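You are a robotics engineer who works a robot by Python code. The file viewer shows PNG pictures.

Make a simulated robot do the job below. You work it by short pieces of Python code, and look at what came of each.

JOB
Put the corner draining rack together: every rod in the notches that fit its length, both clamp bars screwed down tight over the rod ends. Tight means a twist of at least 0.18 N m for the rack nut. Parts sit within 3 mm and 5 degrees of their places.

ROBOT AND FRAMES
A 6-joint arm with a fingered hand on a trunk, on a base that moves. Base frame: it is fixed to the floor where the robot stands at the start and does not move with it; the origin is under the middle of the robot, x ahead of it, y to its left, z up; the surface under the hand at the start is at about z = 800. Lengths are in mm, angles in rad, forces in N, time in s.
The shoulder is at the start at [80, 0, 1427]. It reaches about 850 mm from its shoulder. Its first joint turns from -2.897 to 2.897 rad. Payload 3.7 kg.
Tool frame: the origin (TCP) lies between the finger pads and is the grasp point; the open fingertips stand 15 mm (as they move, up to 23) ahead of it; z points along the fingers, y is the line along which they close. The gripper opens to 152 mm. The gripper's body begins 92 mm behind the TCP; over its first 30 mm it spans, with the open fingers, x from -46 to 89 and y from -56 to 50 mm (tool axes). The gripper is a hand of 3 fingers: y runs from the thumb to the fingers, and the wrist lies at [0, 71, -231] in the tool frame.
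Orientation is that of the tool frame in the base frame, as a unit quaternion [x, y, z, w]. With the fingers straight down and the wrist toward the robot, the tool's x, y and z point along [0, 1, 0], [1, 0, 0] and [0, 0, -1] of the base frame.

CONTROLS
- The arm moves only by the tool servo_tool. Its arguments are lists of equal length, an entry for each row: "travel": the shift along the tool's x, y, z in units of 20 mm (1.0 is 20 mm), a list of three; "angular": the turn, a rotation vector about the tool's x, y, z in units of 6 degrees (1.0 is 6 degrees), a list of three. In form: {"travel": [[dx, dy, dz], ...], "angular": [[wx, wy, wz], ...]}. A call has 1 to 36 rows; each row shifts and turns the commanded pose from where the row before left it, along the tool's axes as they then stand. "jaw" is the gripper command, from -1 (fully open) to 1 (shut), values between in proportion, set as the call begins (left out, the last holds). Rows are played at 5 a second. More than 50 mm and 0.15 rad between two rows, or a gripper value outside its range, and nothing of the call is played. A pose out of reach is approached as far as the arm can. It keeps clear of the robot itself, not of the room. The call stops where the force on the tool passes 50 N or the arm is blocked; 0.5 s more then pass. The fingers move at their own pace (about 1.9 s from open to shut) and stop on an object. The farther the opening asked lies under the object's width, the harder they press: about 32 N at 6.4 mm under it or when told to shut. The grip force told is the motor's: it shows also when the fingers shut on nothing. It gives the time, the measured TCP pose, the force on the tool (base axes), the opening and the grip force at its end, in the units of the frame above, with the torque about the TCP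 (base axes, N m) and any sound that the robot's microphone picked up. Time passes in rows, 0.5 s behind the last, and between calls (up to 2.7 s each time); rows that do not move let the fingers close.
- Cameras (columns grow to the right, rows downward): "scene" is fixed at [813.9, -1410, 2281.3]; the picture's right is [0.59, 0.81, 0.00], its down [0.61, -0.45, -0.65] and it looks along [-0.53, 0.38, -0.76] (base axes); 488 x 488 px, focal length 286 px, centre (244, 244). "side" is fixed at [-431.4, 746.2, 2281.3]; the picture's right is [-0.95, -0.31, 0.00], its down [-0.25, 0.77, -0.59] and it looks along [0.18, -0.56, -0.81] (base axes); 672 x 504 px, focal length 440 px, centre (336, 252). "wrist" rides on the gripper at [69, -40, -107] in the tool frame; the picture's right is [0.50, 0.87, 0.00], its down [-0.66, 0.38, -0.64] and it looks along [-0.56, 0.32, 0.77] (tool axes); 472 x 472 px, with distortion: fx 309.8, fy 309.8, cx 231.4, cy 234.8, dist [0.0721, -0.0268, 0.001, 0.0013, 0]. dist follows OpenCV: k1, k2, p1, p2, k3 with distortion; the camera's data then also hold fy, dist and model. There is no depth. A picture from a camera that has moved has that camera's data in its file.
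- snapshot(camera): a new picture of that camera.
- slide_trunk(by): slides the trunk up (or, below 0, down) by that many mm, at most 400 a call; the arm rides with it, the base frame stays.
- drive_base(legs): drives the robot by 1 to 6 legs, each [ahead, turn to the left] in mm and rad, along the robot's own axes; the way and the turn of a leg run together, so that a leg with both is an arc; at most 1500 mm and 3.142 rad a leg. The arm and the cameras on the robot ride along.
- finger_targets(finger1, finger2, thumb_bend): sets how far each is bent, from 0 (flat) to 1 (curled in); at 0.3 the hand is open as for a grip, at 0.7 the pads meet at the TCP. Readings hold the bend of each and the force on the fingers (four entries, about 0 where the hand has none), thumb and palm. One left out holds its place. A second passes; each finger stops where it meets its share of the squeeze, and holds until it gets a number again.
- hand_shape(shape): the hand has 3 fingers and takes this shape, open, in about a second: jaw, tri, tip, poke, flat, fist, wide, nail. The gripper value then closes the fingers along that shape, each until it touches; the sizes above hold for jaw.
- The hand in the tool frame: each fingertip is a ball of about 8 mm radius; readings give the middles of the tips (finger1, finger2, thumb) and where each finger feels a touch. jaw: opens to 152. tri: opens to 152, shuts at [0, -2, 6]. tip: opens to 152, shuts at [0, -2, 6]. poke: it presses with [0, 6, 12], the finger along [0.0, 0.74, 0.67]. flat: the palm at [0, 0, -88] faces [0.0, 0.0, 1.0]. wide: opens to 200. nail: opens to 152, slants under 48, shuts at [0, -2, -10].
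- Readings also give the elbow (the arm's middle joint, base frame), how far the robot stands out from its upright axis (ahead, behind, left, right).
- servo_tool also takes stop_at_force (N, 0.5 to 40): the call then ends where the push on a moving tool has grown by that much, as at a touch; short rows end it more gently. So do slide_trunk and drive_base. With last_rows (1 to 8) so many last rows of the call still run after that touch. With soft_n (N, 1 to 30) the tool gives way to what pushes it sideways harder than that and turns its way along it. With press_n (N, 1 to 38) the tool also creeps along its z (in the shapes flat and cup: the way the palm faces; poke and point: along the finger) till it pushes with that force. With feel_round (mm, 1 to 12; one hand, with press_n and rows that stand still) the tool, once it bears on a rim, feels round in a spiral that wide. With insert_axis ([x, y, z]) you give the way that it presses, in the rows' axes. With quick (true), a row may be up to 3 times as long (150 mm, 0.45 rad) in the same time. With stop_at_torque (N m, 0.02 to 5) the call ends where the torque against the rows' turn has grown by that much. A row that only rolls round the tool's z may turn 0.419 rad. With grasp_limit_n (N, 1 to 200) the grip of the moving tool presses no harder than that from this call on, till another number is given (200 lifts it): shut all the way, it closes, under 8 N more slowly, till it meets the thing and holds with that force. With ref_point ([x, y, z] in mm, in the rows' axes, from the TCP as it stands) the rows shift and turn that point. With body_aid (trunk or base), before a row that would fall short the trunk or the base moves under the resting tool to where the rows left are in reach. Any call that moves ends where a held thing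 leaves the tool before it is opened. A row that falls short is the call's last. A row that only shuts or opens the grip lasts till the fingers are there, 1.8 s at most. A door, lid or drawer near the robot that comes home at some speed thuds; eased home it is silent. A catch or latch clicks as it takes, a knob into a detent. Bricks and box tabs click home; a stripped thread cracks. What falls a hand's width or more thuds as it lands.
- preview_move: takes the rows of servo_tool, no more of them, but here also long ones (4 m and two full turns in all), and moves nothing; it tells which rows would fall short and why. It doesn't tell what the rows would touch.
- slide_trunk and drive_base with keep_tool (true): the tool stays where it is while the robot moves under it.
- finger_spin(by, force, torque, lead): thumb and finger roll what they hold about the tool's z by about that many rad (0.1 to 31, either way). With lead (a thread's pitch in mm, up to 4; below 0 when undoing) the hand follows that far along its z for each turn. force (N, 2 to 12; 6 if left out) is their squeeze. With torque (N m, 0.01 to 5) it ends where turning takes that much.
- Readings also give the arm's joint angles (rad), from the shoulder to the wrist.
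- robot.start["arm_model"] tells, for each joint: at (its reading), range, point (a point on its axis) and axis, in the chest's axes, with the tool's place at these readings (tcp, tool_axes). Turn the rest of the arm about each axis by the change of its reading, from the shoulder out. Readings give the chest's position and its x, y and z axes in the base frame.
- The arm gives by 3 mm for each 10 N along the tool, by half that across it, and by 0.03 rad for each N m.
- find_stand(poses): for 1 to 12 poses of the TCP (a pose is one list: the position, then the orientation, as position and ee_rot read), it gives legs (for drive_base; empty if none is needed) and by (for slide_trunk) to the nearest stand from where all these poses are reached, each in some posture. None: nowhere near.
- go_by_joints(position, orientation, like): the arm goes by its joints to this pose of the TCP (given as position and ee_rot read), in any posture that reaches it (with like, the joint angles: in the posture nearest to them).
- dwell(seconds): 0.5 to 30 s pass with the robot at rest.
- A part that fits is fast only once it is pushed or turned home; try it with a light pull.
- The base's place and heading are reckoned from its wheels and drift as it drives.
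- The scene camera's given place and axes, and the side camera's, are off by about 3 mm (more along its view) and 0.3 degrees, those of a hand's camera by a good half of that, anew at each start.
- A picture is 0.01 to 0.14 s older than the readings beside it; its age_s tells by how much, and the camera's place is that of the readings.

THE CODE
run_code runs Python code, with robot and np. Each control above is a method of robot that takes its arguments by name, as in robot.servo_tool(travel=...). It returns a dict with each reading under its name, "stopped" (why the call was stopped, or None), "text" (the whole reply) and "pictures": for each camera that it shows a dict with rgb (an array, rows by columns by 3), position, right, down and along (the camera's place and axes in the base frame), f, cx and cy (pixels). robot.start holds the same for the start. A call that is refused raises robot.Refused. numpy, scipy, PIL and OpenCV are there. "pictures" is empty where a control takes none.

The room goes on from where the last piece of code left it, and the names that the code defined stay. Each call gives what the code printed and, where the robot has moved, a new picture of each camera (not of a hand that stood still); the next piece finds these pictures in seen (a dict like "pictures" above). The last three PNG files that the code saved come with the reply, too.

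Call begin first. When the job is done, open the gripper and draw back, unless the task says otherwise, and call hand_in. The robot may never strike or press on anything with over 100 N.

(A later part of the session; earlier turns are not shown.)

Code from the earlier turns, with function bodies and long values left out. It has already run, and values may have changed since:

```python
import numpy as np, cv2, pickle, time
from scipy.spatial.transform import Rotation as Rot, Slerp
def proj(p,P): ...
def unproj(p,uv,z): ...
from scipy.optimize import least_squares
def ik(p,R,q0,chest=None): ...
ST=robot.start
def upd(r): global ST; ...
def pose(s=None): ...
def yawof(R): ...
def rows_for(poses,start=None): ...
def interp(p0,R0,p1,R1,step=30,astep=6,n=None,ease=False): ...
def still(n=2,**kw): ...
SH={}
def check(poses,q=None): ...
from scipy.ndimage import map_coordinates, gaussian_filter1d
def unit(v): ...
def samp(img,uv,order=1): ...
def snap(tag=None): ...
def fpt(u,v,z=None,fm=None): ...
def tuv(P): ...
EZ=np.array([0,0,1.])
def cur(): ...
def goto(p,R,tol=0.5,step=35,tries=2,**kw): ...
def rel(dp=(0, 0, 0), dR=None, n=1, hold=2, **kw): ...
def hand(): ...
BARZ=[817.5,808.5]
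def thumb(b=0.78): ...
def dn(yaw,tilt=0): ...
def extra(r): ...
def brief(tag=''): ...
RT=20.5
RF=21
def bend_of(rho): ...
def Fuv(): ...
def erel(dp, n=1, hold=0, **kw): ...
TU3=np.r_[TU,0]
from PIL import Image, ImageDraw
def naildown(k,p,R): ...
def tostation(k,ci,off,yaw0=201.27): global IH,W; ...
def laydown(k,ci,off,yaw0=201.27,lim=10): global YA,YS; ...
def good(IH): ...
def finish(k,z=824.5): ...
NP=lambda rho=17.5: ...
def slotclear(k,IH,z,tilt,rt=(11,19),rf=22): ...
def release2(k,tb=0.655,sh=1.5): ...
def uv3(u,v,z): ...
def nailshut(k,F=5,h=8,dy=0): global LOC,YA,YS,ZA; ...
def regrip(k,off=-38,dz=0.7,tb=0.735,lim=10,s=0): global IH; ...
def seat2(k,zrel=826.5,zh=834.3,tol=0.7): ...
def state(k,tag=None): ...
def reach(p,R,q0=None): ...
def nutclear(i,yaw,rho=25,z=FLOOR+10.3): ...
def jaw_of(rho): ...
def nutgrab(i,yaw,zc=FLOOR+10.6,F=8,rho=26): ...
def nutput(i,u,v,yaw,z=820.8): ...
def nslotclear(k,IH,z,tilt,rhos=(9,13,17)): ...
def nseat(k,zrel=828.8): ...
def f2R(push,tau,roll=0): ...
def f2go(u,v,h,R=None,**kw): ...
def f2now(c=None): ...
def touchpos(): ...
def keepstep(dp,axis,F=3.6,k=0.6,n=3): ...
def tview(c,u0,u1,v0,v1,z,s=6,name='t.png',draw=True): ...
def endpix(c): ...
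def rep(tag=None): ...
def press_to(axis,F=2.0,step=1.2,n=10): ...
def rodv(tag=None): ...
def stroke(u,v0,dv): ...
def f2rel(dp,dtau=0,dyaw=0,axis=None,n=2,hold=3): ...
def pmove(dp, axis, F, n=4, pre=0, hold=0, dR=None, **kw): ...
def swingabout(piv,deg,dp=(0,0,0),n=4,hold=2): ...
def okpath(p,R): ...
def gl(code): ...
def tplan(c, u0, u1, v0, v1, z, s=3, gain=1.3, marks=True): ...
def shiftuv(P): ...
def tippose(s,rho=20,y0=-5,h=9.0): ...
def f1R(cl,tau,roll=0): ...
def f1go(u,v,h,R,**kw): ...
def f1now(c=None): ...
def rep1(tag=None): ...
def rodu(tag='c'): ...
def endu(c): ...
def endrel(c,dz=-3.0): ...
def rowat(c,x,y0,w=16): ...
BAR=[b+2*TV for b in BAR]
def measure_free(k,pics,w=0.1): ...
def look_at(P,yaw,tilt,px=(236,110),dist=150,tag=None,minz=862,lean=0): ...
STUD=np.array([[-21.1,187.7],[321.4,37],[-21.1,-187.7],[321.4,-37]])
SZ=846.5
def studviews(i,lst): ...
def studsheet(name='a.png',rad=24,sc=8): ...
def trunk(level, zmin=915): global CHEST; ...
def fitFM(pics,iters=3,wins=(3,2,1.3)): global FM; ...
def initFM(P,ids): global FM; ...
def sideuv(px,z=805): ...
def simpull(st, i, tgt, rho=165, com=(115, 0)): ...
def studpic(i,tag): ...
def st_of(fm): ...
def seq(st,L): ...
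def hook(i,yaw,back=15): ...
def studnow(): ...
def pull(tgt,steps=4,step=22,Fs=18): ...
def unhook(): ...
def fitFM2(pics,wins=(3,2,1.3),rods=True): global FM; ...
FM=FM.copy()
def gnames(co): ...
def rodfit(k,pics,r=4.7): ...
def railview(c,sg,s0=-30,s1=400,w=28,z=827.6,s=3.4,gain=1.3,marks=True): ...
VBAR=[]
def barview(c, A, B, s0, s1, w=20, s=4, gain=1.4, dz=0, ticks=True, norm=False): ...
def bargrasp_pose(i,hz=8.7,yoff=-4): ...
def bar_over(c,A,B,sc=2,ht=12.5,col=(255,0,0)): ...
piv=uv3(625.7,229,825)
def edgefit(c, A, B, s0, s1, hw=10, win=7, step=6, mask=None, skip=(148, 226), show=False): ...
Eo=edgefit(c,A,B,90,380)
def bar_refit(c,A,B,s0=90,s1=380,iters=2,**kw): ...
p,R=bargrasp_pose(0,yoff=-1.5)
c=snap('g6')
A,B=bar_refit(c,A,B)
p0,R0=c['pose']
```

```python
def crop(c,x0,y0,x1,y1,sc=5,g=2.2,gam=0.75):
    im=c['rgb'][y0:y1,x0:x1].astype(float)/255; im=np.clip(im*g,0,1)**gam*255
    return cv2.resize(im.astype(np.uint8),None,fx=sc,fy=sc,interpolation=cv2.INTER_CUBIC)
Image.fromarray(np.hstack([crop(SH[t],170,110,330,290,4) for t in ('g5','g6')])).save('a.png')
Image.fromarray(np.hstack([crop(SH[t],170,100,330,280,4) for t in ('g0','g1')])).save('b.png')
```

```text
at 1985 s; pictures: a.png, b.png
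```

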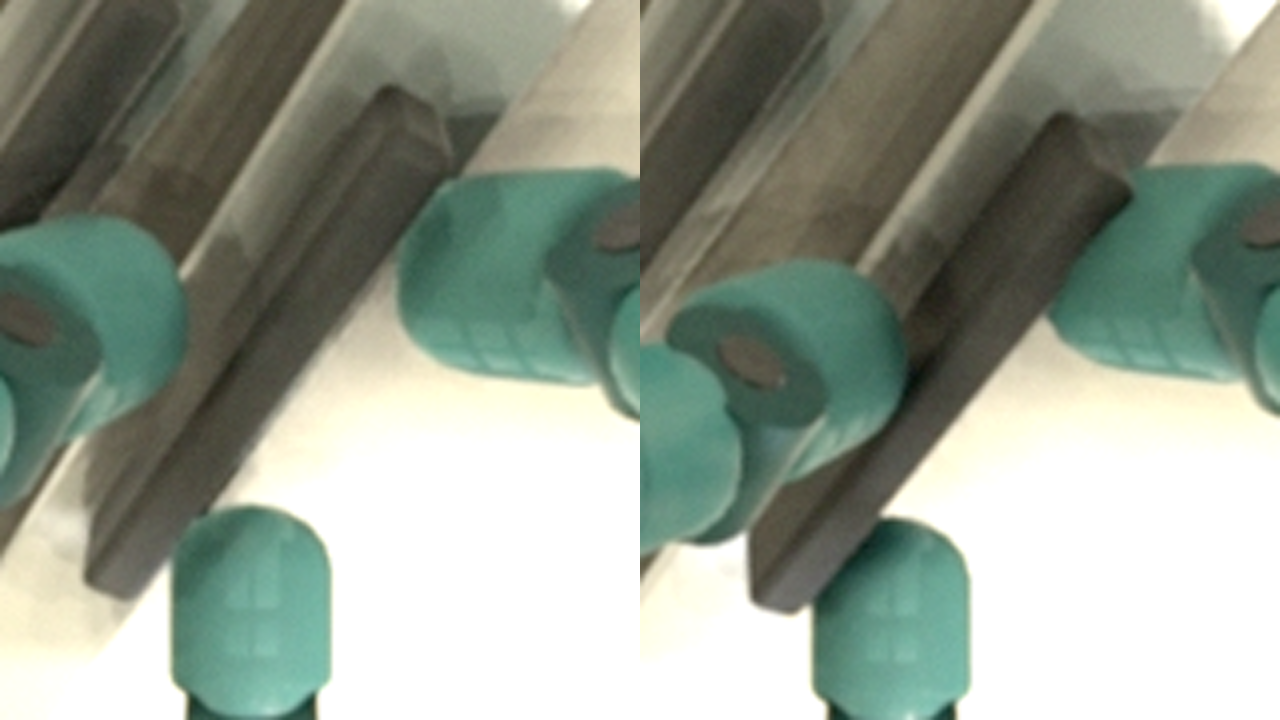

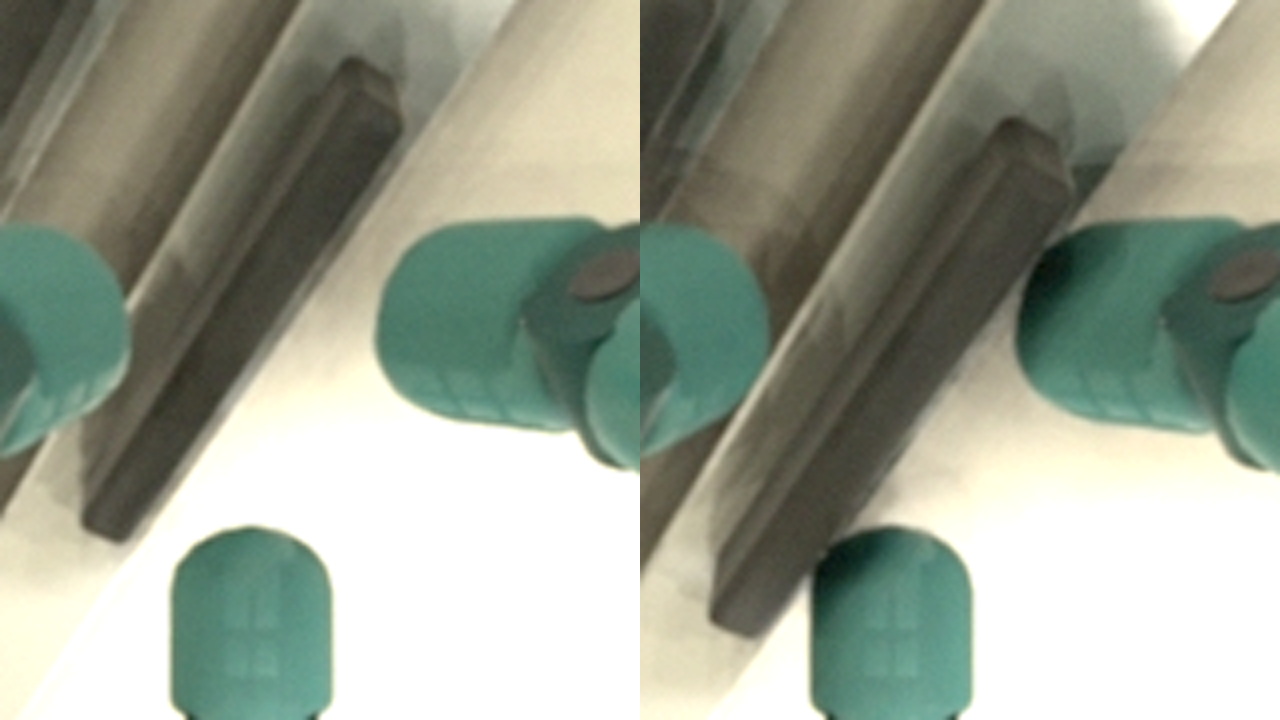

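```python
A0=uv3(622.7,43.6,817.5); e0=unit(uv3(623.3,418,817.5)-A0)
for c,(sb,stp,sf) in zip(VBAR[:2],[(598/3.5-20,653/3.5-20,911/3.5-20),(607/3.5-20,665/3.5-20,929/3.5-20)]):
    d=c['position']-A0; sc_,hc=d@e0,d[2]; print(sc_,hc,'h',hc*(stp-sb)/(stp-sc_),'len',(sf-stp)*(sb-sc_)/(stp-sc_))
# bar height from the handle's near base edge seen from four places
for t in ('g0','g1'): print(t,SH[t]['position'],SH[t]['pose'][0])
c0,c1=SH['g0'],SH['g1']
px0=np.array([170+350/4-.5,100+58/4-.5]); px1=np.array([170+(1012-640)/4-.5,100+118/4-.5])
for z in (815,817.5,820): print(z,tuv(unproj(c0,px0,z)),tuv(unproj(c1,px1,z)))
for z in (815,817.5,820,822):
    print(z)
    for c in VBAR+[c0,c1]:
        A_,B_=uv3(620.0,41.9,z),uv3(623.3,415.9,z); Eo=edgefit(c,A_,B_,0,380,win=3,skip=(140,250))
        r=least_squares(lambda x:(x[0]+x[1]*(Eo[:,0]-187)+Eo[:,2]*x[2]-Eo[:,1])/0.25,[0,0,10],loss='cauchy'); print('   ',len(Eo),r.x*[1,187,2])
```

```text
-54.46910531998023 183.41821039076876 h 13.039627223753898 len 68.47376567687097
-70.80744265081256 181.4211385824466 h 12.484694851087966 len 70.23787146550595
g0 [557.56 385.48 961.83] [492.56 436.84 852.54]
g1 [556.61 386.31 942.59] [491.58 437.55 833.28]
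815 [623.44 195.56] [622.17 195.48]
817.5 [624.06 194.9 ] [622.89 194.75]
820 [624.67 194.24] [623.61 194.01]
815
    73 [-0.34  0.19 19.96]
    74 [ 0.08  0.5  20.34]
    46 [ 0.11  0.16 20.59]
    34 [ 0.24  0.07 20.29]
    51 [ 0.2   0.36 20.7 ]
    48 [ 1.04  0.29 20.97]
817.5
    72 [-0.46  0.23 19.65]
    71 [ 0.2   0.47 20.13]
    46 [-0.47  0.2  20.3 ]
    35 [-0.18  0.04 20.06]
    52 [-0.45  0.34 20.34]
    48 [ 0.31  0.26 20.57]
820
    71 [-0.59  0.23 19.39]
    67 [ 0.31  0.47 19.87]
    43 [-1.06  0.25 19.99]
    32 [-0.56  0.1  19.74]
    49 [-1.09  0.37 19.98]
    50 [-0.47  0.3  20.16]
822
    71 [-0.71  0.22 19.16]
    69 [ 0.38  0.46 19.61]
    44 [-1.48  0.22 19.79]
    35 [-0.9  -0.03 19.57]
    50 [-1.63  0.35 19.68]
    46 [-1.06  0.26 19.82]
at 1985 s; pictures: none, as the robot has not moved
```

```python
BARZ[0]=819.0
thumb(bend_of(13)); hand(); thumb(bend_of(18)); hand()
erel(EZ*3.5+pose()[1][:,1]*0.5,n=2,hold=2); hand()
A[2]=B[2]=819
c=snap('g7'); A,B=bar_refit(c,A,B,iters=3); p0,R0=c['pose']; print('TCP z',p0[2],'holes in tool',(np.array([A,B])-p0)@R0)
Image.fromarray(bar_over(c,A,B,ht=12.5)).save('a.png'); Image.fromarray(crop(c,170,110,330,290,4)).save('b.png')
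```

```text
>> touch: [[23.4, 9.6, 15.4], [-25.9, 9.1, 15.0], [0.2, -3.4, 5.0]]
   tips [[23.0, 12.7, 6.4], [-23.3, 13.6, 6.1], [0.3, -12.0, 5.6]] ff [0.9, 1.4, 0.0, 0.0, 0.2, 0.0] gap 19.6 gf 0.6 meanF [-0.78, -0.16, 0.75]
  >> touch: [[25.0, 9.8, 15.6], -, -]
   tips [[24.0, 12.8, 6.1], [-22.0, 13.4, 5.1], [0.7, -15.5, 5.2]] ff [0.9, 0.0, 0.0, 0.1, 0.0, 0.0] gap 23.2 gf 0.5 meanF [-0.16, -0.04, 0.62]
   tips [[23.1, 14.8, 6.6], [-22.0, 13.4, 5.1], [-0.1, -17.4, 5.6]] ff [0.0, 0.0, 0.1, 0.0, 0.0, 0.1] gap 23.5 gf 0.1 meanF [0.14, -0.46, 0.04]
bar fit [633.65  42.14] [621.89 415.97] half width 10.18 n 55 med res 0.11
TCP z 836.942685758564 holes in tool [[ 186.63    3.37   19.03]
 [-187.22   -7.48   16.88]]
at 1988 s; pictures: scene, wrist, side, a.png, b.png
```

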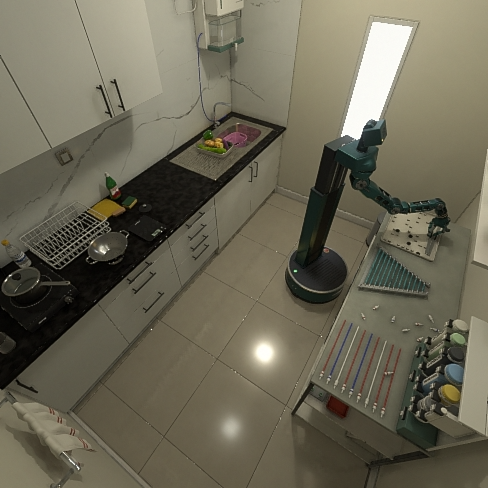

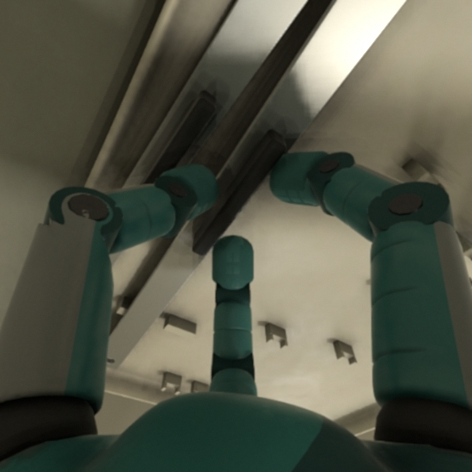

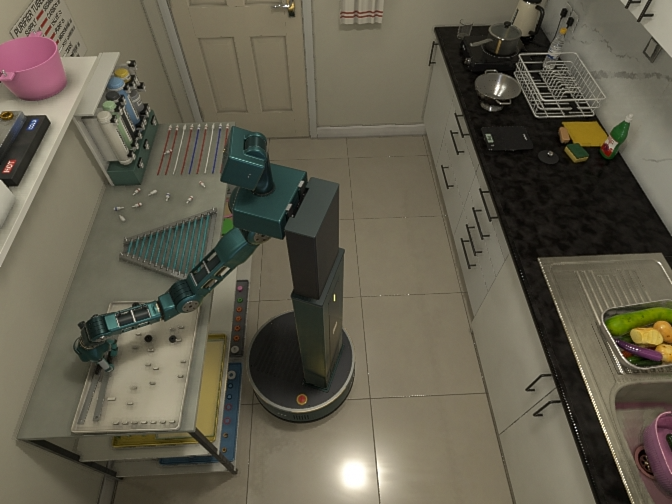

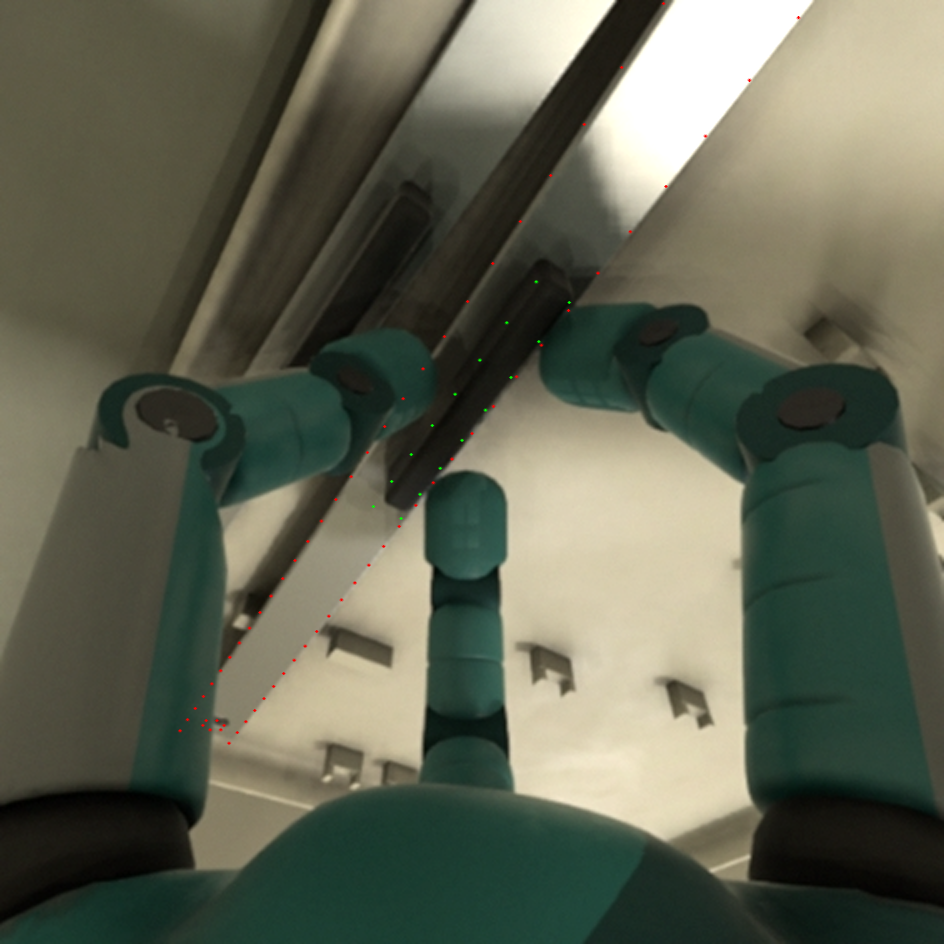

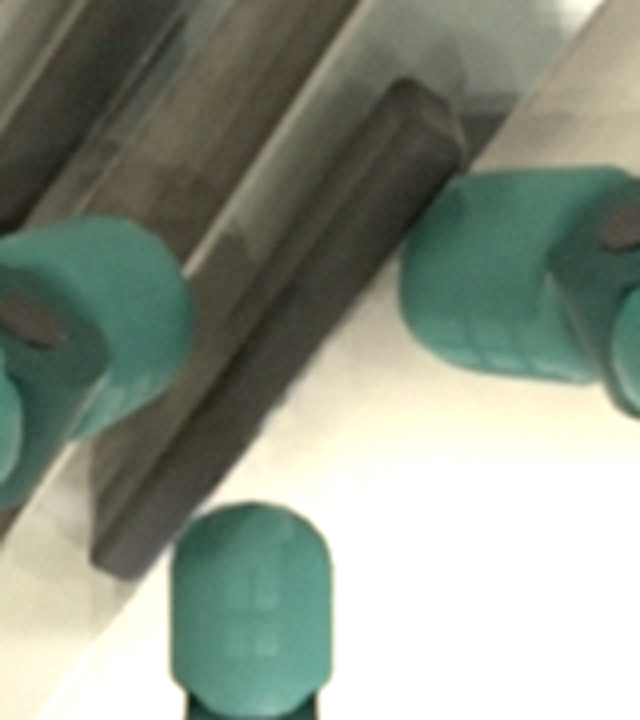

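```python
BAR[0]=np.array([B[:2],A[:2]]); BARZ[0]=818.5; A[2]=B[2]=818.5
upd(robot.finger_targets(finger1=bend_of(25),finger2=bend_of(25),thumb_bend=bend_of(17))); hand()
p,R=bargrasp_pose(0,hz=11.5,yoff=0.3); goto(p,R,step=2,tries=2); hand()
c=snap('g8'); A,B=bar_refit(c,A,B); p0,R0=c['pose']; print('TCP z',p0[2],'holes in tool',(np.array([A,B])-p0)@R0)
for i in range(4):
    rel(-EZ*0.8,hold=2); hand(); print(cur()[0][2])
    if 'touch' in ST['text'] or ST['mean force'][2]>0.9: break
```

```text
tips [[22.0, 12.4, 5.7], [-22.0, 12.4, 5.5], [0.5, -17.6, 6.1]] ff [0.0, 0.1, 0.0, 0.0, 0.0, 0.1] gap 22.8 gf 0.0 meanF [0.5, -0.07, 0.16]
   tips [[22.0, 12.4, 5.7], [-22.8, 13.1, 6.0], [0.5, -17.6, 6.1]] ff [0.3, 0.2, 0.1, 0.0, 0.1, 0.0] gap 23.1 gf 0.2 meanF [-0.36, -0.07, -0.23]
bar fit [633.9   42.15] [622.92 416.  ] half width 10.22 n 55 med res 0.07
TCP z 836.8920661799453 holes in tool [[ 187.81   -0.21   18.22]
 [-186.21   -0.06   18.56]]
   tips [[22.0, 12.4, 5.7], [-21.6, 12.2, 6.0], [0.5, -17.6, 6.1]] ff [0.1, 0.2, 0.0, 0.1, 0.0, 0.0] gap 23.1 gf 0.4 meanF [-0.41, -0.23, -0.23]
836.8297432382016
   tips [[22.0, 12.4, 5.7], [-21.6, 12.2, 6.0], [0.5, -17.6, 6.1]] ff [0.2, 0.3, 0.0, 0.1, 0.1, 0.0] gap 23.1 gf 0.5 meanF [0.14, -0.64, 0.23]
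834.8473422185501
  >> touch: [[21.9, 4.6, 5.4], [-21.9, 4.8, 6.0], -]
   tips [[22.0, 12.4, 5.7], [-21.6, 12.2, 6.0], [0.5, -17.6, 6.1]] ff [0.3, 0.3, 0.0, 0.0, 0.0, 0.0] gap 22.4 gf 0.0 meanF [-0.54, -0.28, 0.13]
833.5492253405849
at 1993 s; pictures: scene, wrist, side
```

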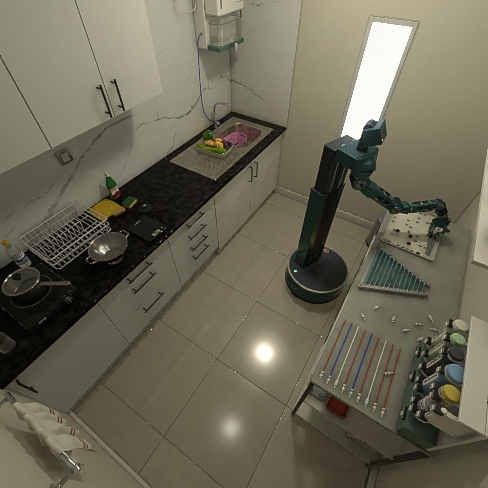

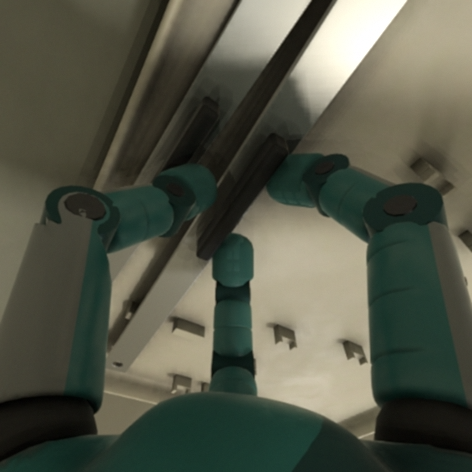

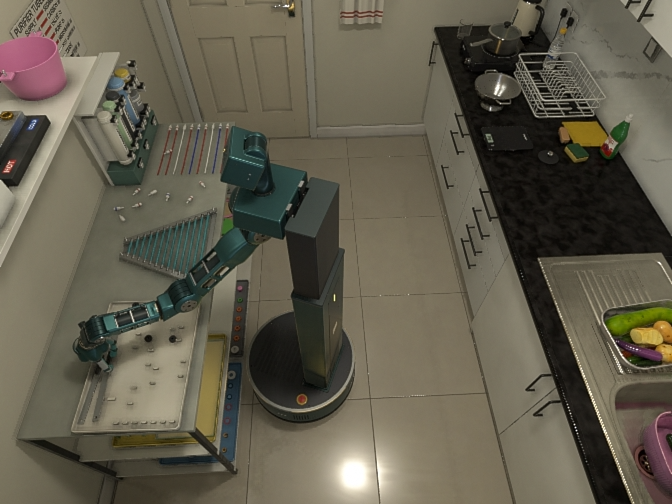

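```python
thumb(bend_of(13.5)); hand()
for i in range(3):
    thumb(0.76); hand()
    if ST['finger forces'][4]>6: break
c=snap('g9'); A,B=bar_refit(c,A,B); p0,R0=c['pose']; print('TCP z',p0[2],'holes in tool',(np.array([A,B])-p0)@R0)
Image.fromarray(bar_over(c,A,B,ht=12.5)).save('a.png'); Image.fromarray(crop(c,170,110,330,290,4)).save('b.png')
```

```text
>> touch: [-, [-21.9, 6.9, 10.9], -]
   tips [[22.0, 12.4, 5.7], [-21.4, 13.6, 7.4], [0.2, -14.5, 5.8]] ff [0.2, 0.6, 0.0, 0.0, 0.0, 0.1] gap 19.8 gf 0.3 meanF [-0.37, -0.14, 0.77]
  >> touch: [[22.5, 6.9, 7.6], [-22.0, 7.1, 9.0], [0.5, -0.7, 4.5]]
   tips [[22.7, 13.3, 6.5], [-22.6, 12.5, 7.1], [0.4, -6.0, 5.0]] ff [6.3, 8.5, 0.0, 0.0, 14.1, 0.1] gap 15.0 gf 15.0 meanF [0.09, 0.19, 0.82]
bar fit [632.69  42.11] [621.75 415.97] half width 10.24 n 46 med res 0.09
TCP z 835.0876051010633 holes in tool [[ 187.7     1.57   16.31]
 [-186.32    1.59   16.86]]
at 1995 s; pictures: scene, wrist, side, a.png, b.png
```

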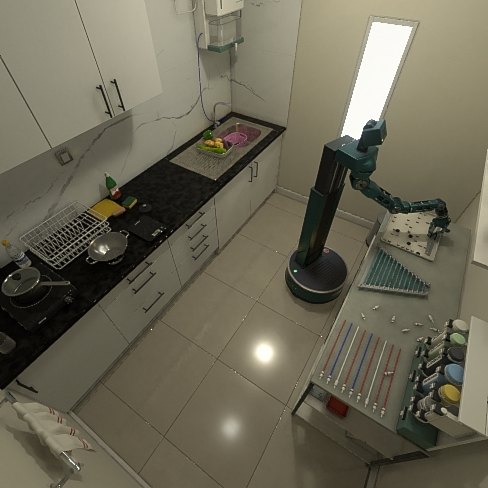

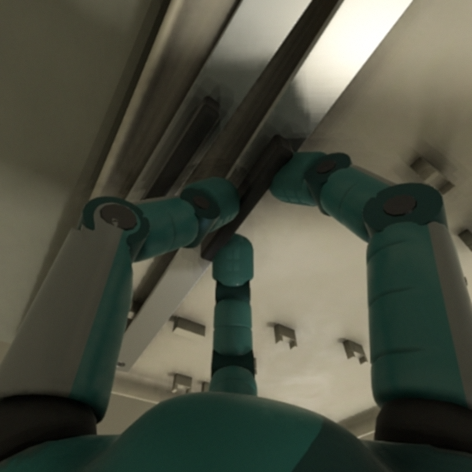

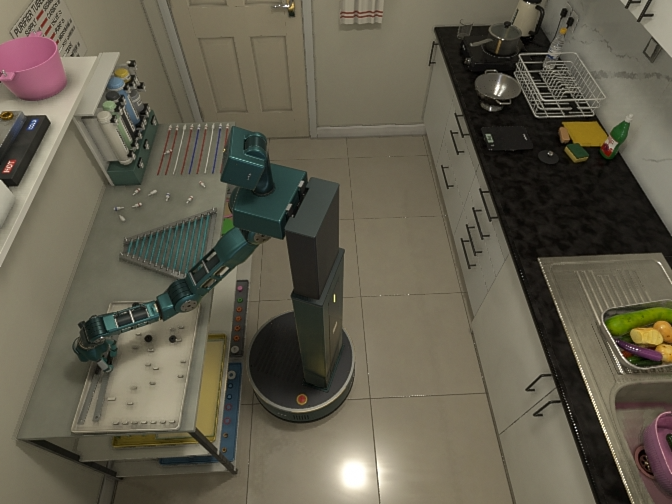

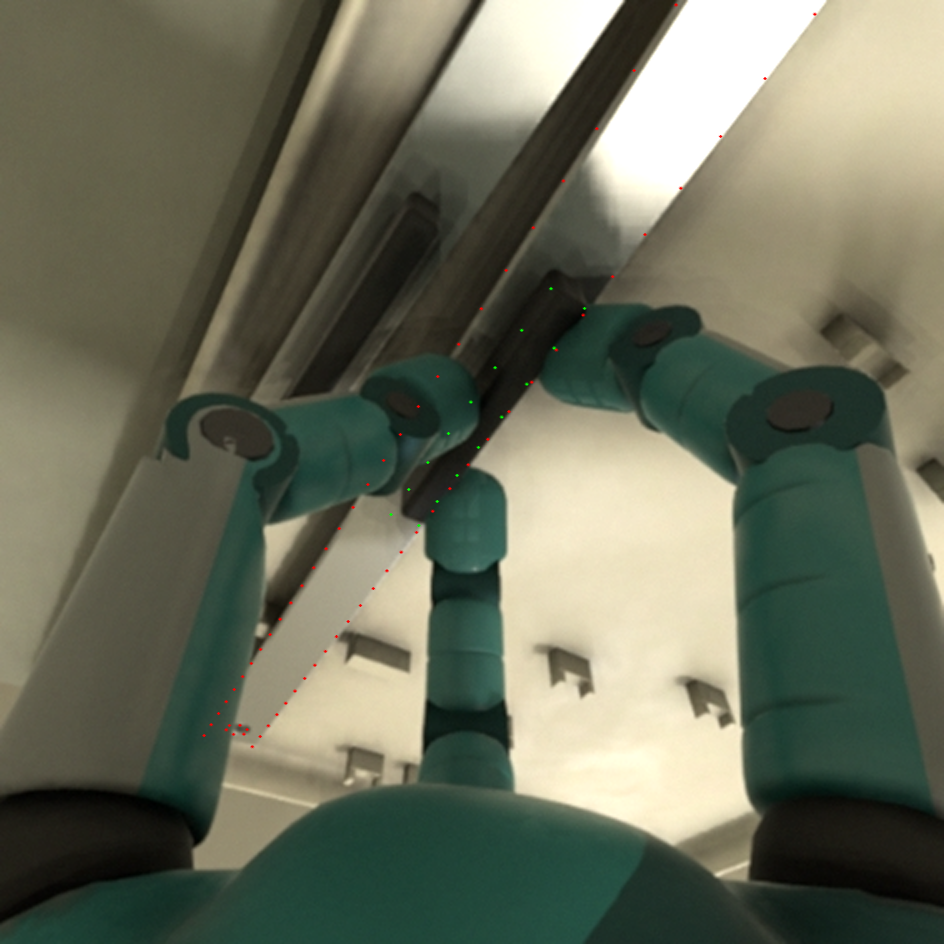

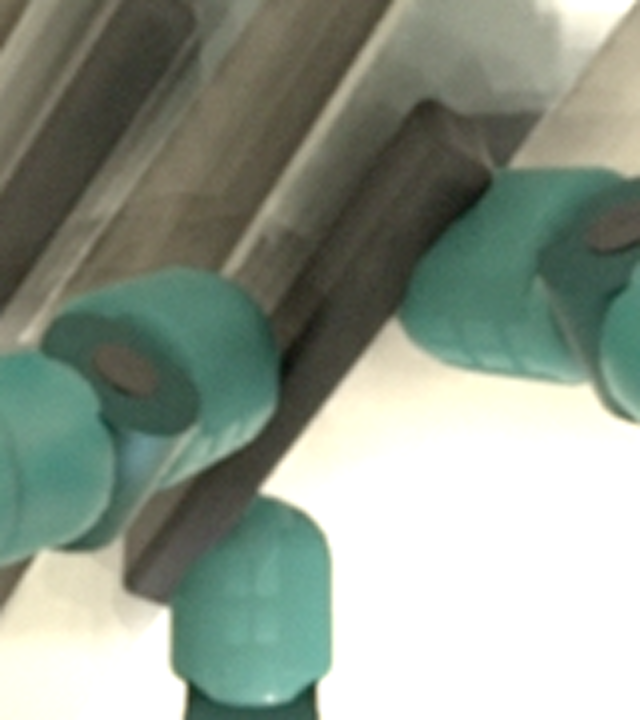

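```python
LB=(np.array([A,B])-p0)@R0   # holes (+x end, -x end) in the tool frame
def held(c): p,R=c['pose']; return LB@R.T+p
rel(EZ*10,n=3,hold=4); hand(); brief(); c1=snap('g10'); A1,B1=bar_refit(c1,*held(c1)); print((np.array([A1,B1])-c1['pose'][0])@c1['pose'][1])
if ST['finger forces'][4]>6:
    rel(EZ*30,n=4,hold=6); hand(); brief(); c2=snap('g11'); A1,B1=bar_refit(c2,*held(c2)); print((np.array([A1,B1])-c2['pose'][0])@c2['pose'][1])
    Image.fromarray(bar_over(c2,*held(c2),ht=12.5)).save('a.png')
```

```text
>> touch: [[23.2, 7.0, 6.3], [-23.4, 6.9, 7.2], [0.0, -2.0, 5.2]]
   tips [[22.7, 13.3, 6.5], [-22.6, 12.5, 7.1], [0.4, -6.0, 5.0]] ff [6.8, 6.9, 0.0, 0.0, 13.6, 0.0] gap 14.9 gf 14.0 meanF [0.27, 0.09, -2.35]
 t1997 p [503.2 441.6 843.1] yaw 203.0 tilt 0.1 F [-0.4, 0.6, -3.0] T [0.0, 0.0, -0.02] gap 14.9 gf 14.0 q [-0.86  0.88  0.    0.96 -0.31 -1.21 -2.67] 
bar fit [631.94  41.9 ] [623.45 415.82] half width 10.05 n 43 med res 0.08
[[ 187.7     2.25   16.31]
 [-186.31   -0.21   16.86]]
  >> touch: [[22.9, 7.1, 5.7], [-22.8, 6.7, 7.9], [-0.4, -0.6, 5.6]]
   tips [[22.7, 13.3, 6.5], [-22.6, 12.5, 7.1], [0.4, -6.0, 5.0]] ff [6.7, 7.2, 0.0, 0.0, 13.7, 0.0] gap 14.9 gf 13.7 meanF [-0.19, -0.01, -2.43]
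 t1999 p [503.3 443.4 873.9] yaw 203.0 tilt 0.1 F [-0.4, 0.1, -2.5] T [0.03, -0.03, 0.03] gap 14.9 gf 13.7 q [-0.86  0.91  0.    1.02 -0.3  -1.3  -2.7 ] 
bar fit [632.41  42.69] [624.28 416.62] half width 9.84 n 40 med res 0.09
[[ 187.7     2.55   16.31]
 [-186.31   -0.18   16.86]]
at 1999 s; pictures: scene, wrist, side, a.png
```

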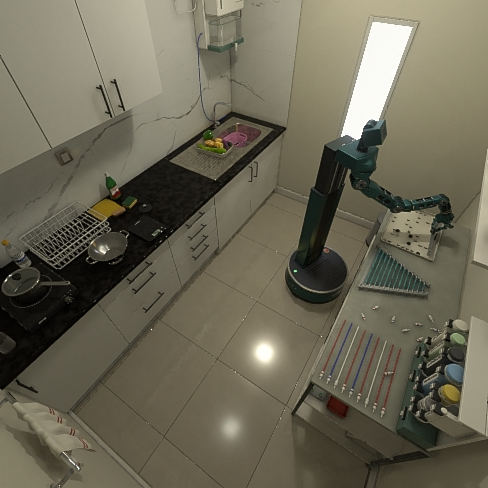

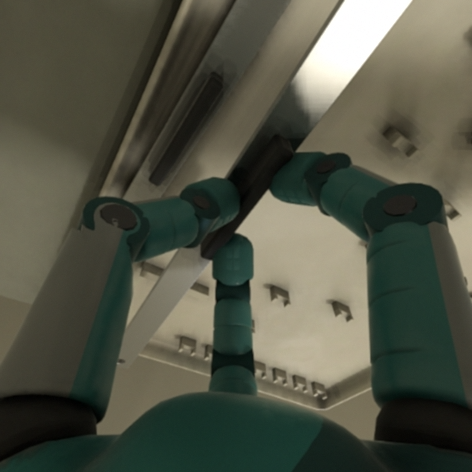

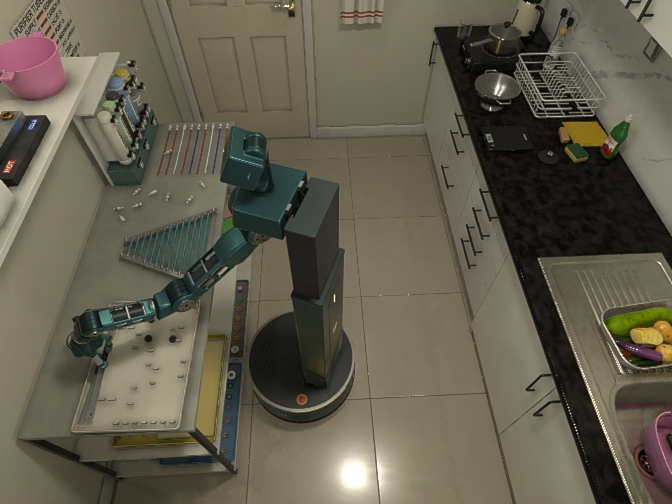

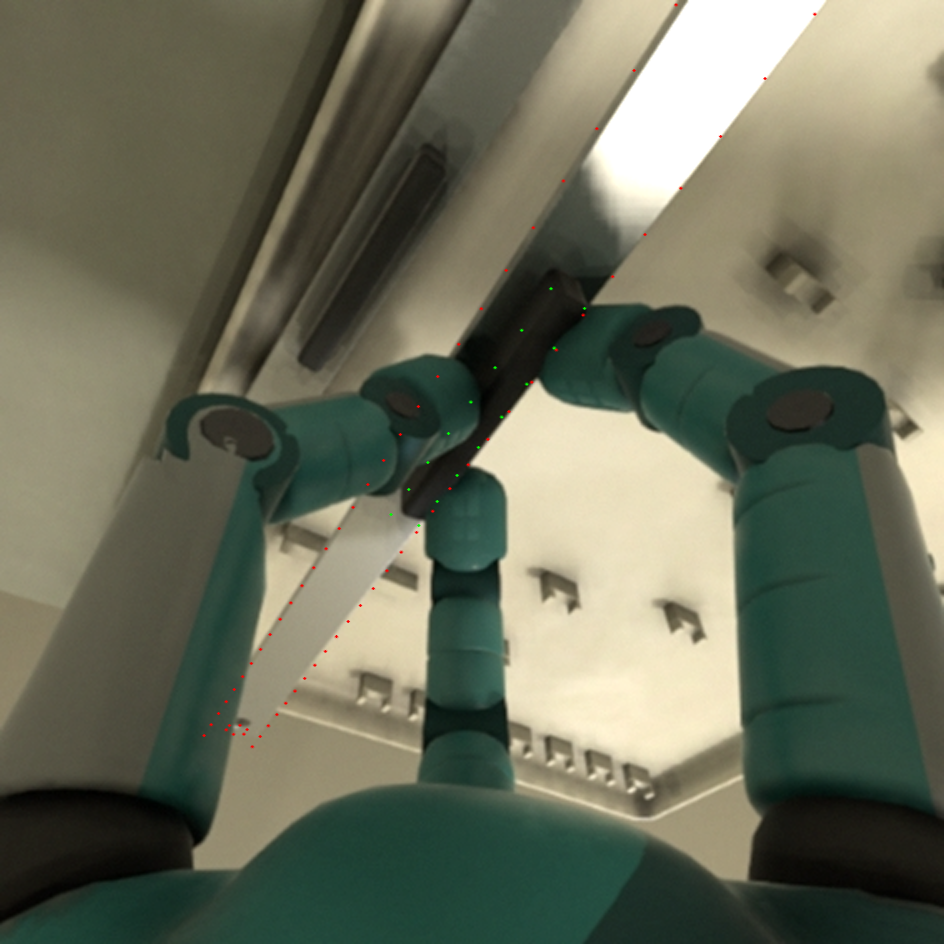

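```python
upd(robot.dwell(seconds=3)); hand(); c3=snap('g12')
Image.fromarray(np.hstack([crop(SH[t],100,335,160,385,6,g=1.2,gam=1) for t in ('g9','g10','g11','g12')])).save('a.png')
def pathcheck(L,lvl,q=None):
    ch=np.array([0.2,-0.2,1298.6+lvl]); q=np.array(ST['joint angles']) if q is None else q
    for p,R in L:
        q,e=ik(np.array(p,float),R,q,ch); print('  lvl',lvl,tuv(p).round(),round(p[2]),round(yawof(R)),'err %.1f'%e,q.round(2))
    return q
def railpose(sg,z):
    i,j=(0,1) if sg>0 else (2,3); P,Q=fpt(*STUD[i],z),fpt(*STUD[j],z); e=unit(Q-P); yaw=np.degrees(np.arctan2(e[1],e[0]))+90
    return (P+Q)/2,dn(yaw,0)
for sg in (1,-1):
    p,R=railpose(sg,850)
    for lvl in (-70,0,60,110): pathcheck([(p+EZ*50,R),(p,R)],lvl,np.array([-0.2,0.4,0,1.5,-0.8,-1.3,-1.8]))
```

```text
tips [[22.7, 13.3, 6.5], [-22.6, 12.5, 7.1], [0.4, -6.0, 5.0]] ff [6.7, 7.1, 0.0, 0.0, 13.7, 0.1] gap 14.9 gf 13.9 meanF [0.03, -0.01, -2.28]
  lvl -70 [ 514. -150.] 900 87 err 60.1 [-0.27  0.61  0.    1.6  -0.91 -2.01 -1.87]
  lvl -70 [ 514. -150.] 850 87 err 37.6 [-0.25  0.59  0.    1.49 -0.82 -2.01 -1.74]
  lvl 0 [ 514. -150.] 900 87 err 27.7 [-0.25  0.58  0.    1.44 -0.79 -2.01 -1.69]
  lvl 0 [ 514. -150.] 850 87 err 0.9 [-0.25  0.57  0.    1.33 -0.75 -2.01 -1.56]
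  lvl 60 [ 514. -150.] 900 87 err 0.0 [-0.25  0.56  0.    1.3  -0.74 -1.99 -1.54]
  lvl 60 [ 514. -150.] 850 87 err 0.0 [-0.25  0.55  0.    1.14 -0.69 -1.85 -1.41]
  lvl 110 [ 514. -150.] 900 87 err 0.0 [-0.25  0.55  0.    1.14 -0.69 -1.85 -1.41]
  lvl 110 [ 514. -150.] 850 87 err 0.0 [-0.25  0.57  0.    0.9  -0.67 -1.68 -1.28]
  lvl -70 [ 514. -374.] 900 135 err 0.0 [ 0.23  0.77  0.    1.41 -0.35 -1.57 -2.69]
  lvl -70 [ 514. -374.] 850 135 err 0.0 [ 0.23  0.71  0.    1.34 -0.35 -1.44 -2.64]
  lvl 0 [ 514. -374.] 900 135 err 0.0 [ 0.23  0.69  0.    1.3  -0.36 -1.38 -2.62]
  lvl 0 [ 514. -374.] 850 135 err 0.0 [ 0.23  0.65  0.    1.17 -0.37 -1.23 -2.56]
  lvl 60 [ 514. -374.] 900 135 err 0.0 [ 0.23  0.65  0.    1.14 -0.38 -1.2  -2.55]
  lvl 60 [ 514. -374.] 850 135 err 0.0 [ 0.23  0.65  0.    0.95 -0.41 -1.02 -2.47]
  lvl 110 [ 514. -374.] 900 135 err 0.0 [ 0.23  0.65  0.    0.95 -0.41 -1.02 -2.47]
  lvl 110 [ 514. -374.] 850 135 err 0.0 [ 0.23  0.72  0.    0.63 -0.5  -0.79 -2.32]
at 2002 s; pictures: scene, wrist, side, a.png
```

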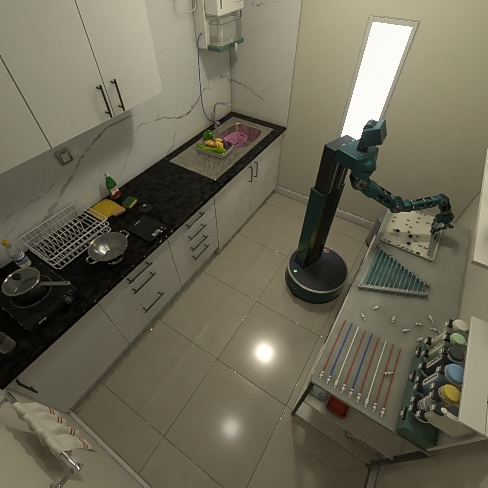

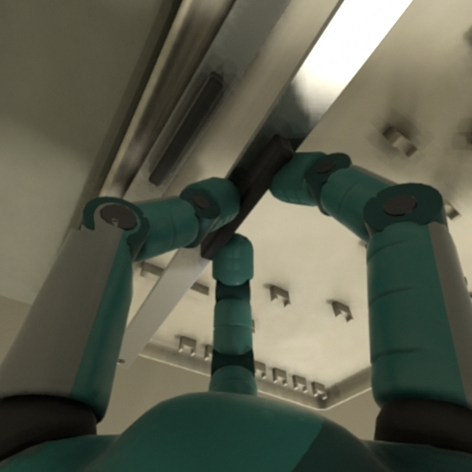

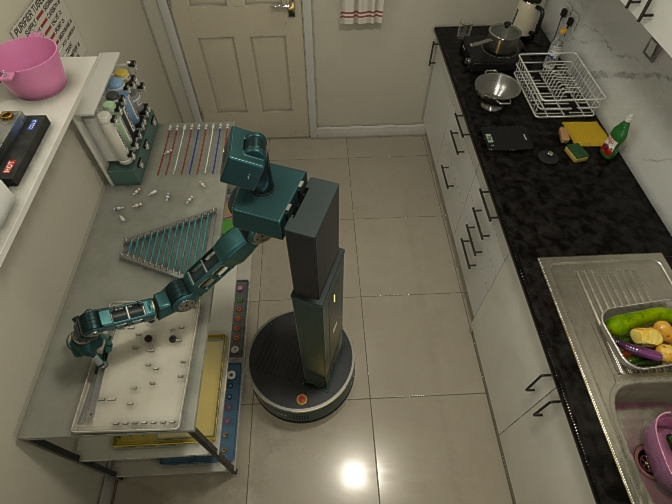

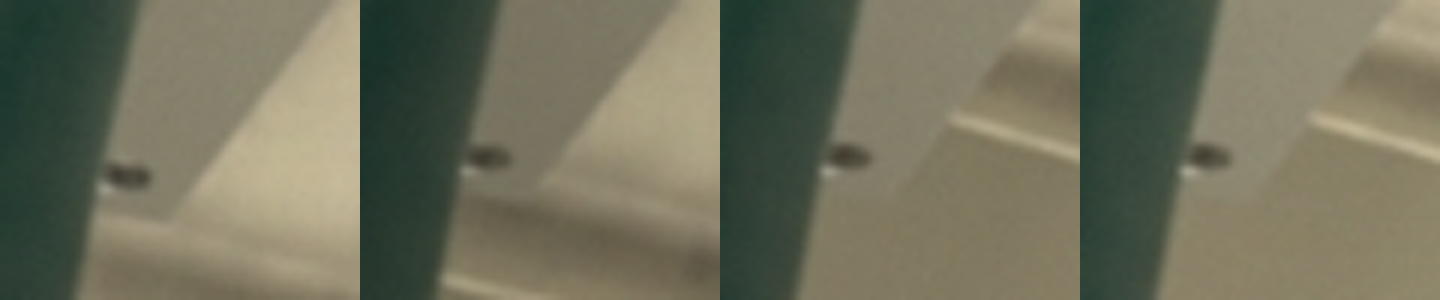

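```python
def holepx(c,guess,rad=5):
    G=c['rgb'].astype(float); x,y=int(round(guess[0])),int(round(guess[1])); sub=G[y-rad:y+rad+1,x-rad:x+rad+2]
    g=sub.mean(2); ok=(sub[...,1]-sub[...,0])<3; bg=np.median(g[ok]); w=np.clip(bg-g-0.12*bg,0,None)*ok
    Y,X=np.mgrid[y-rad:y+rad+1,x-rad:x+rad+2]; return np.array([(w*X).sum(),(w*Y).sum()])/w.sum()
def projtool(c,L): p,R=c['pose']; return proj(c,np.array(L)@R.T+p)
h9=holepx(SH['g9'],(120.5,364.2),4); h12=holepx(SH['g12'],(120.5,360.8),4); HB=projtool(SH['g9'],LB[1])-h9; print(h9,h12,HB)
def barin(c,guess=None,quiet=False):
    global LB
    hp=holepx(c,(projtool(c,LB[1])-HB) if guess is None else guess,4)+HB; p,R=c['pose']
    M=LB.mean(0); r=least_squares(lambda x:projtool(c,[LB[1,0],x[0],x[1]])-hp,LB[1,1:]); H=np.r_[LB[1,0],r.x]
    L2=np.array([2*M-H,H]); Eo=edgefit(c,*(L2@R.T+p),90,150,win=2.5,step=4)
    dw=np.mean([np.median(Eo[Eo[:,2]==s,1]) for s in (1,-1)]) if (Eo[:,2]==1).any() and (Eo[:,2]==-1).any() else 0
    # w is +y of the tool; the samples lie 1/3 of the way from the +x hole
    L2[0,1]+=dw/(1-125/374); LB=L2
    if not quiet: print('bar in hand',LB.round(2).tolist(),'dw %.2f'%dw,len(Eo))
    return LB
barin(SH['g12'],(120.5,360.8))
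def carry(p,R,step=22,astep=3):
    p0,R0=cur(); ps=interp(p0,R0,np.array(p,float),R,step,astep); n=len(ps)+6
    s=np.linspace(0,1,n+1)[1:]; s=0.5*s+0.5*(1-np.cos(np.pi*s))/2
    rv=Rot.from_matrix(R@R0.T).as_rotvec(); ps=[(p0+(np.array(p)-p0)*t,Rot.from_rotvec(rv*t).as_matrix()@R0) for t in s]
    w,dq,mm,q=check(ps); assert w<1 and dq<0.4,(w,dq,q); assert n<=34,n
    T,A_=rows_for(ps,(p0,R0)); r=upd(robot.servo_tool(travel=T+[[0,0,0]]*2,angular=A_+[[0,0,0]]*2)); extra(r); return r
p,R=pose(); carry([p[0],p[1],900],R)
carry(uv3(570,-80,905),dn(166,0)); hand(); brief()
p,R=railpose(-1,900); carry(p,R); hand(); brief()
c=snap('h0'); barin(c)
Image.fromarray(bar_over(c,*held(c),ht=12.5)).save('a.png')
```

```text
[120.48 363.85] [120.52 360.53] [-2.6   0.53]
bar in hand [[187.7, 2.29, 13.75], [-186.32, 0.86, 19.42]] dw 0.00 21
  >> touch: [[23.1, 7.1, 5.6], [-22.9, 6.3, 7.4], [0.0, -1.0, 4.8]]
  >> touch: [[23.1, 6.8, 5.5], [-23.7, 7.1, 6.6], [0.4, -1.4, 5.2]]
   tips [[22.7, 13.3, 6.5], [-22.6, 12.5, 7.1], [0.4, -6.0, 5.0]] ff [6.8, 7.1, 0.0, 0.0, 13.6, 0.1] gap 14.9 gf 13.8 meanF [0.12, -0.59, -2.29]
 t2009 p [562.9 132.2 905.9] yaw 166.4 tilt 0.3 F [-0.5, 0.4, -2.6] T [0.04, 0.02, 0.0] gap 14.9 gf 13.8 q [-0.35  0.64  0.    1.72 -0.37 -1.74 -2.74] 
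  >> touch: [[23.0, 7.7, 5.8], [-23.2, 7.0, 6.5], [-0.3, -0.4, 4.9]]
   tips [[22.7, 13.3, 6.5], [-22.6, 12.5, 7.1], [0.4, -6.0, 5.0]] ff [6.8, 7.2, 0.0, 0.1, 13.8, 0.1] gap 14.9 gf 13.5 meanF [0.13, 0.16, -2.67]
 t2014 p [ 614.3 -162.4  898.4] yaw 135.0 tilt 0.1 F [-0.4, 0.2, -1.8] T [0.0, 0.0, 0.04] gap 14.9 gf 13.5 q [ 0.23  0.77  0.    1.41 -0.35 -1.57 -2.7 ] 
bar in hand [[187.7, 2.09, 13.65], [-186.32, 0.99, 19.52]] dw -0.05 15
at 2014 s; pictures: scene, wrist, side, a.png
```

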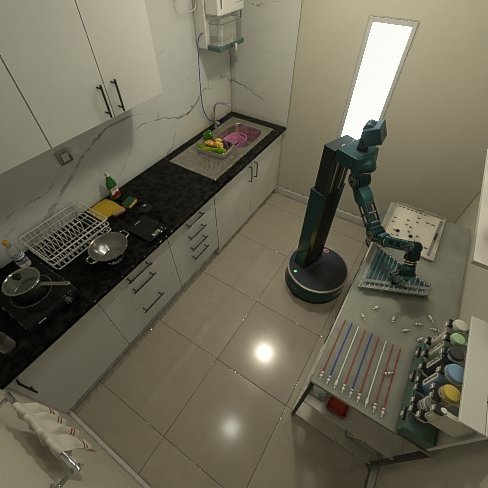

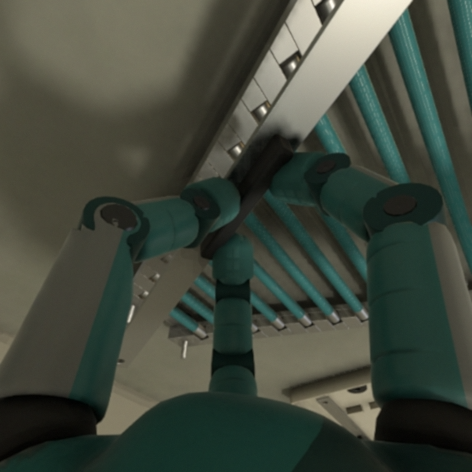

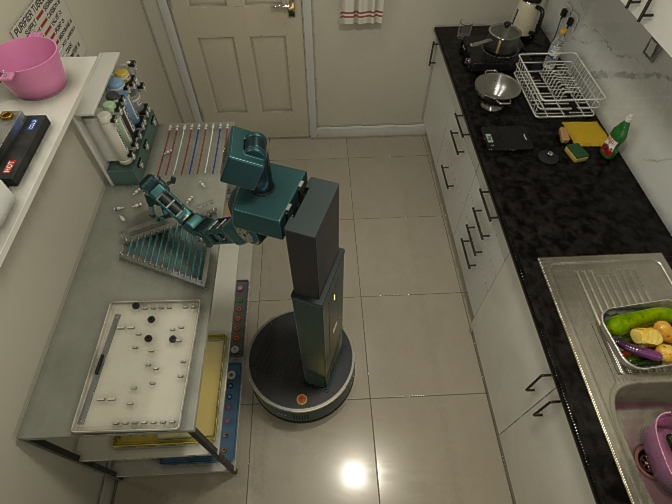

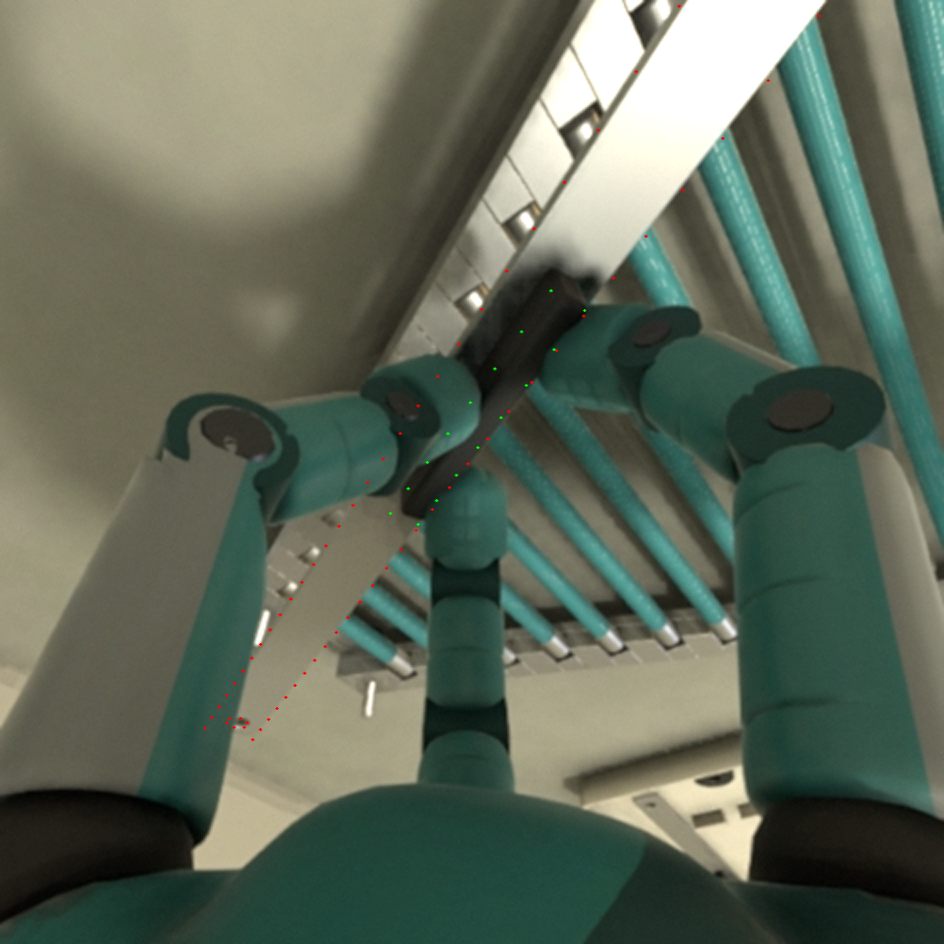

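```python
def tool_from_px(c,px,x):
    r=least_squares(lambda a:projtool(c,[x,a[0],a[1]])-np.array(px),[0,18]); return r.x
for t,px in (('g9',(99.5+175/6,334.5+220/6)),('g12',(99.5+178/6,334.5+200/6))):
    print(t,'corner',tool_from_px(SH[t],px,-197.1),'blob',tool_from_px(SH[t],h9 if t=='g9' else h12,-186.3))
for t in ('g0','g1','g3','g4','g8'):
    c=SH[t]; print(t, end=' ')
    g={'g0':(118,343),'g1':(110.5,365),'g3':(108.5,363),'g4':(110.5,366),'g8':(118,364)}[t]
    hp=holepx(c,g,5); H=unproj(c,hp,818.5); A_,B_={'g0':(uv3(620,41.9,818.5),uv3(623.3,415.9,818.5)),'g1':(uv3(620,41.9,818.5),uv3(623.3,415.9,818.5)),'g3':(uv3(633.9,42,818.5),uv3(613.7,415.6,818.5)),'g4':(uv3(634.8,42,818.5),uv3(615.6,415.7,818.5)),'g8':(uv3(633.9,42,818.5),uv3(622.9,416,818.5))}[t]
    e=unit(B_-A_); n=np.cross(EZ,e); Eo=edgefit(c,A_,B_,340,384,win=3,step=4); print(hp,'blob s,w',(H-A_)@e,(H-A_)@n,'edges',[np.median(Eo[Eo[:,2]==s,1]).round(2) for s in (1,-1)])
def frame_over(c,im,sc=2):
    pts=[fpt(k*FM[4]+du*FM[7]/2,sg*(FM[5]-k*FM[6])) for k in range(13) for du in (-1,1) for sg in (1,-1)]
    for P_,cl in ((pts,(0,0,255)),([fpt(*S,z) for S in STUD for z in (827.3,SZ)],(255,0,255))):
        for q in proj(c,np.array(P_)):
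            if np.isfinite(q).all() and np.abs(q).max()<2000: cv2.circle(im,(int(((q[0]+.5)*sc-.5)*16),int(((q[1]+.5)*sc-.5)*16)),18,cl,-1,cv2.LINE_AA,4)
    return im
c=SH['h0']; im=frame_over(c,bar_over(c,*held(c),sc=5),5)
Image.fromarray(im[1350:1950,450:1150]).resize((1400,1200),Image.BICUBIC).save('a.png'); Image.fromarray(im[0:950,900:2100]).save('b.png')
```

```text
g9 corner [13.61 18.81] blob [ 3.45 17.75]
g12 corner [13.3  21.57] blob [ 2.74 20.33]
g0 [117.98 343.15] blob s,w 372.5371478748388 0.9291883610024696 edges [np.float64(9.8), np.float64(-10.4)]
g1 [111.15 365.08] blob s,w 372.2144971263328 1.3573446712728985 edges [np.float64(10.5), np.float64(-10.1)]
g3 [109.07 363.18] blob s,w 371.86764368728535 0.8185563996448716 edges [np.float64(9.9), np.float64(-10.3)]
g4 [110.84 365.71] blob s,w 370.2103472178639 0.8322529592775012 edges [np.float64(9.8), np.float64(-10.5)]
g8 [118.8  360.97] blob s,w 372.0568038886525 1.1825110649176855 edges [np.float64(10.25), np.float64(-10.4)]
at 2014 s; pictures: a.png, b.png
```

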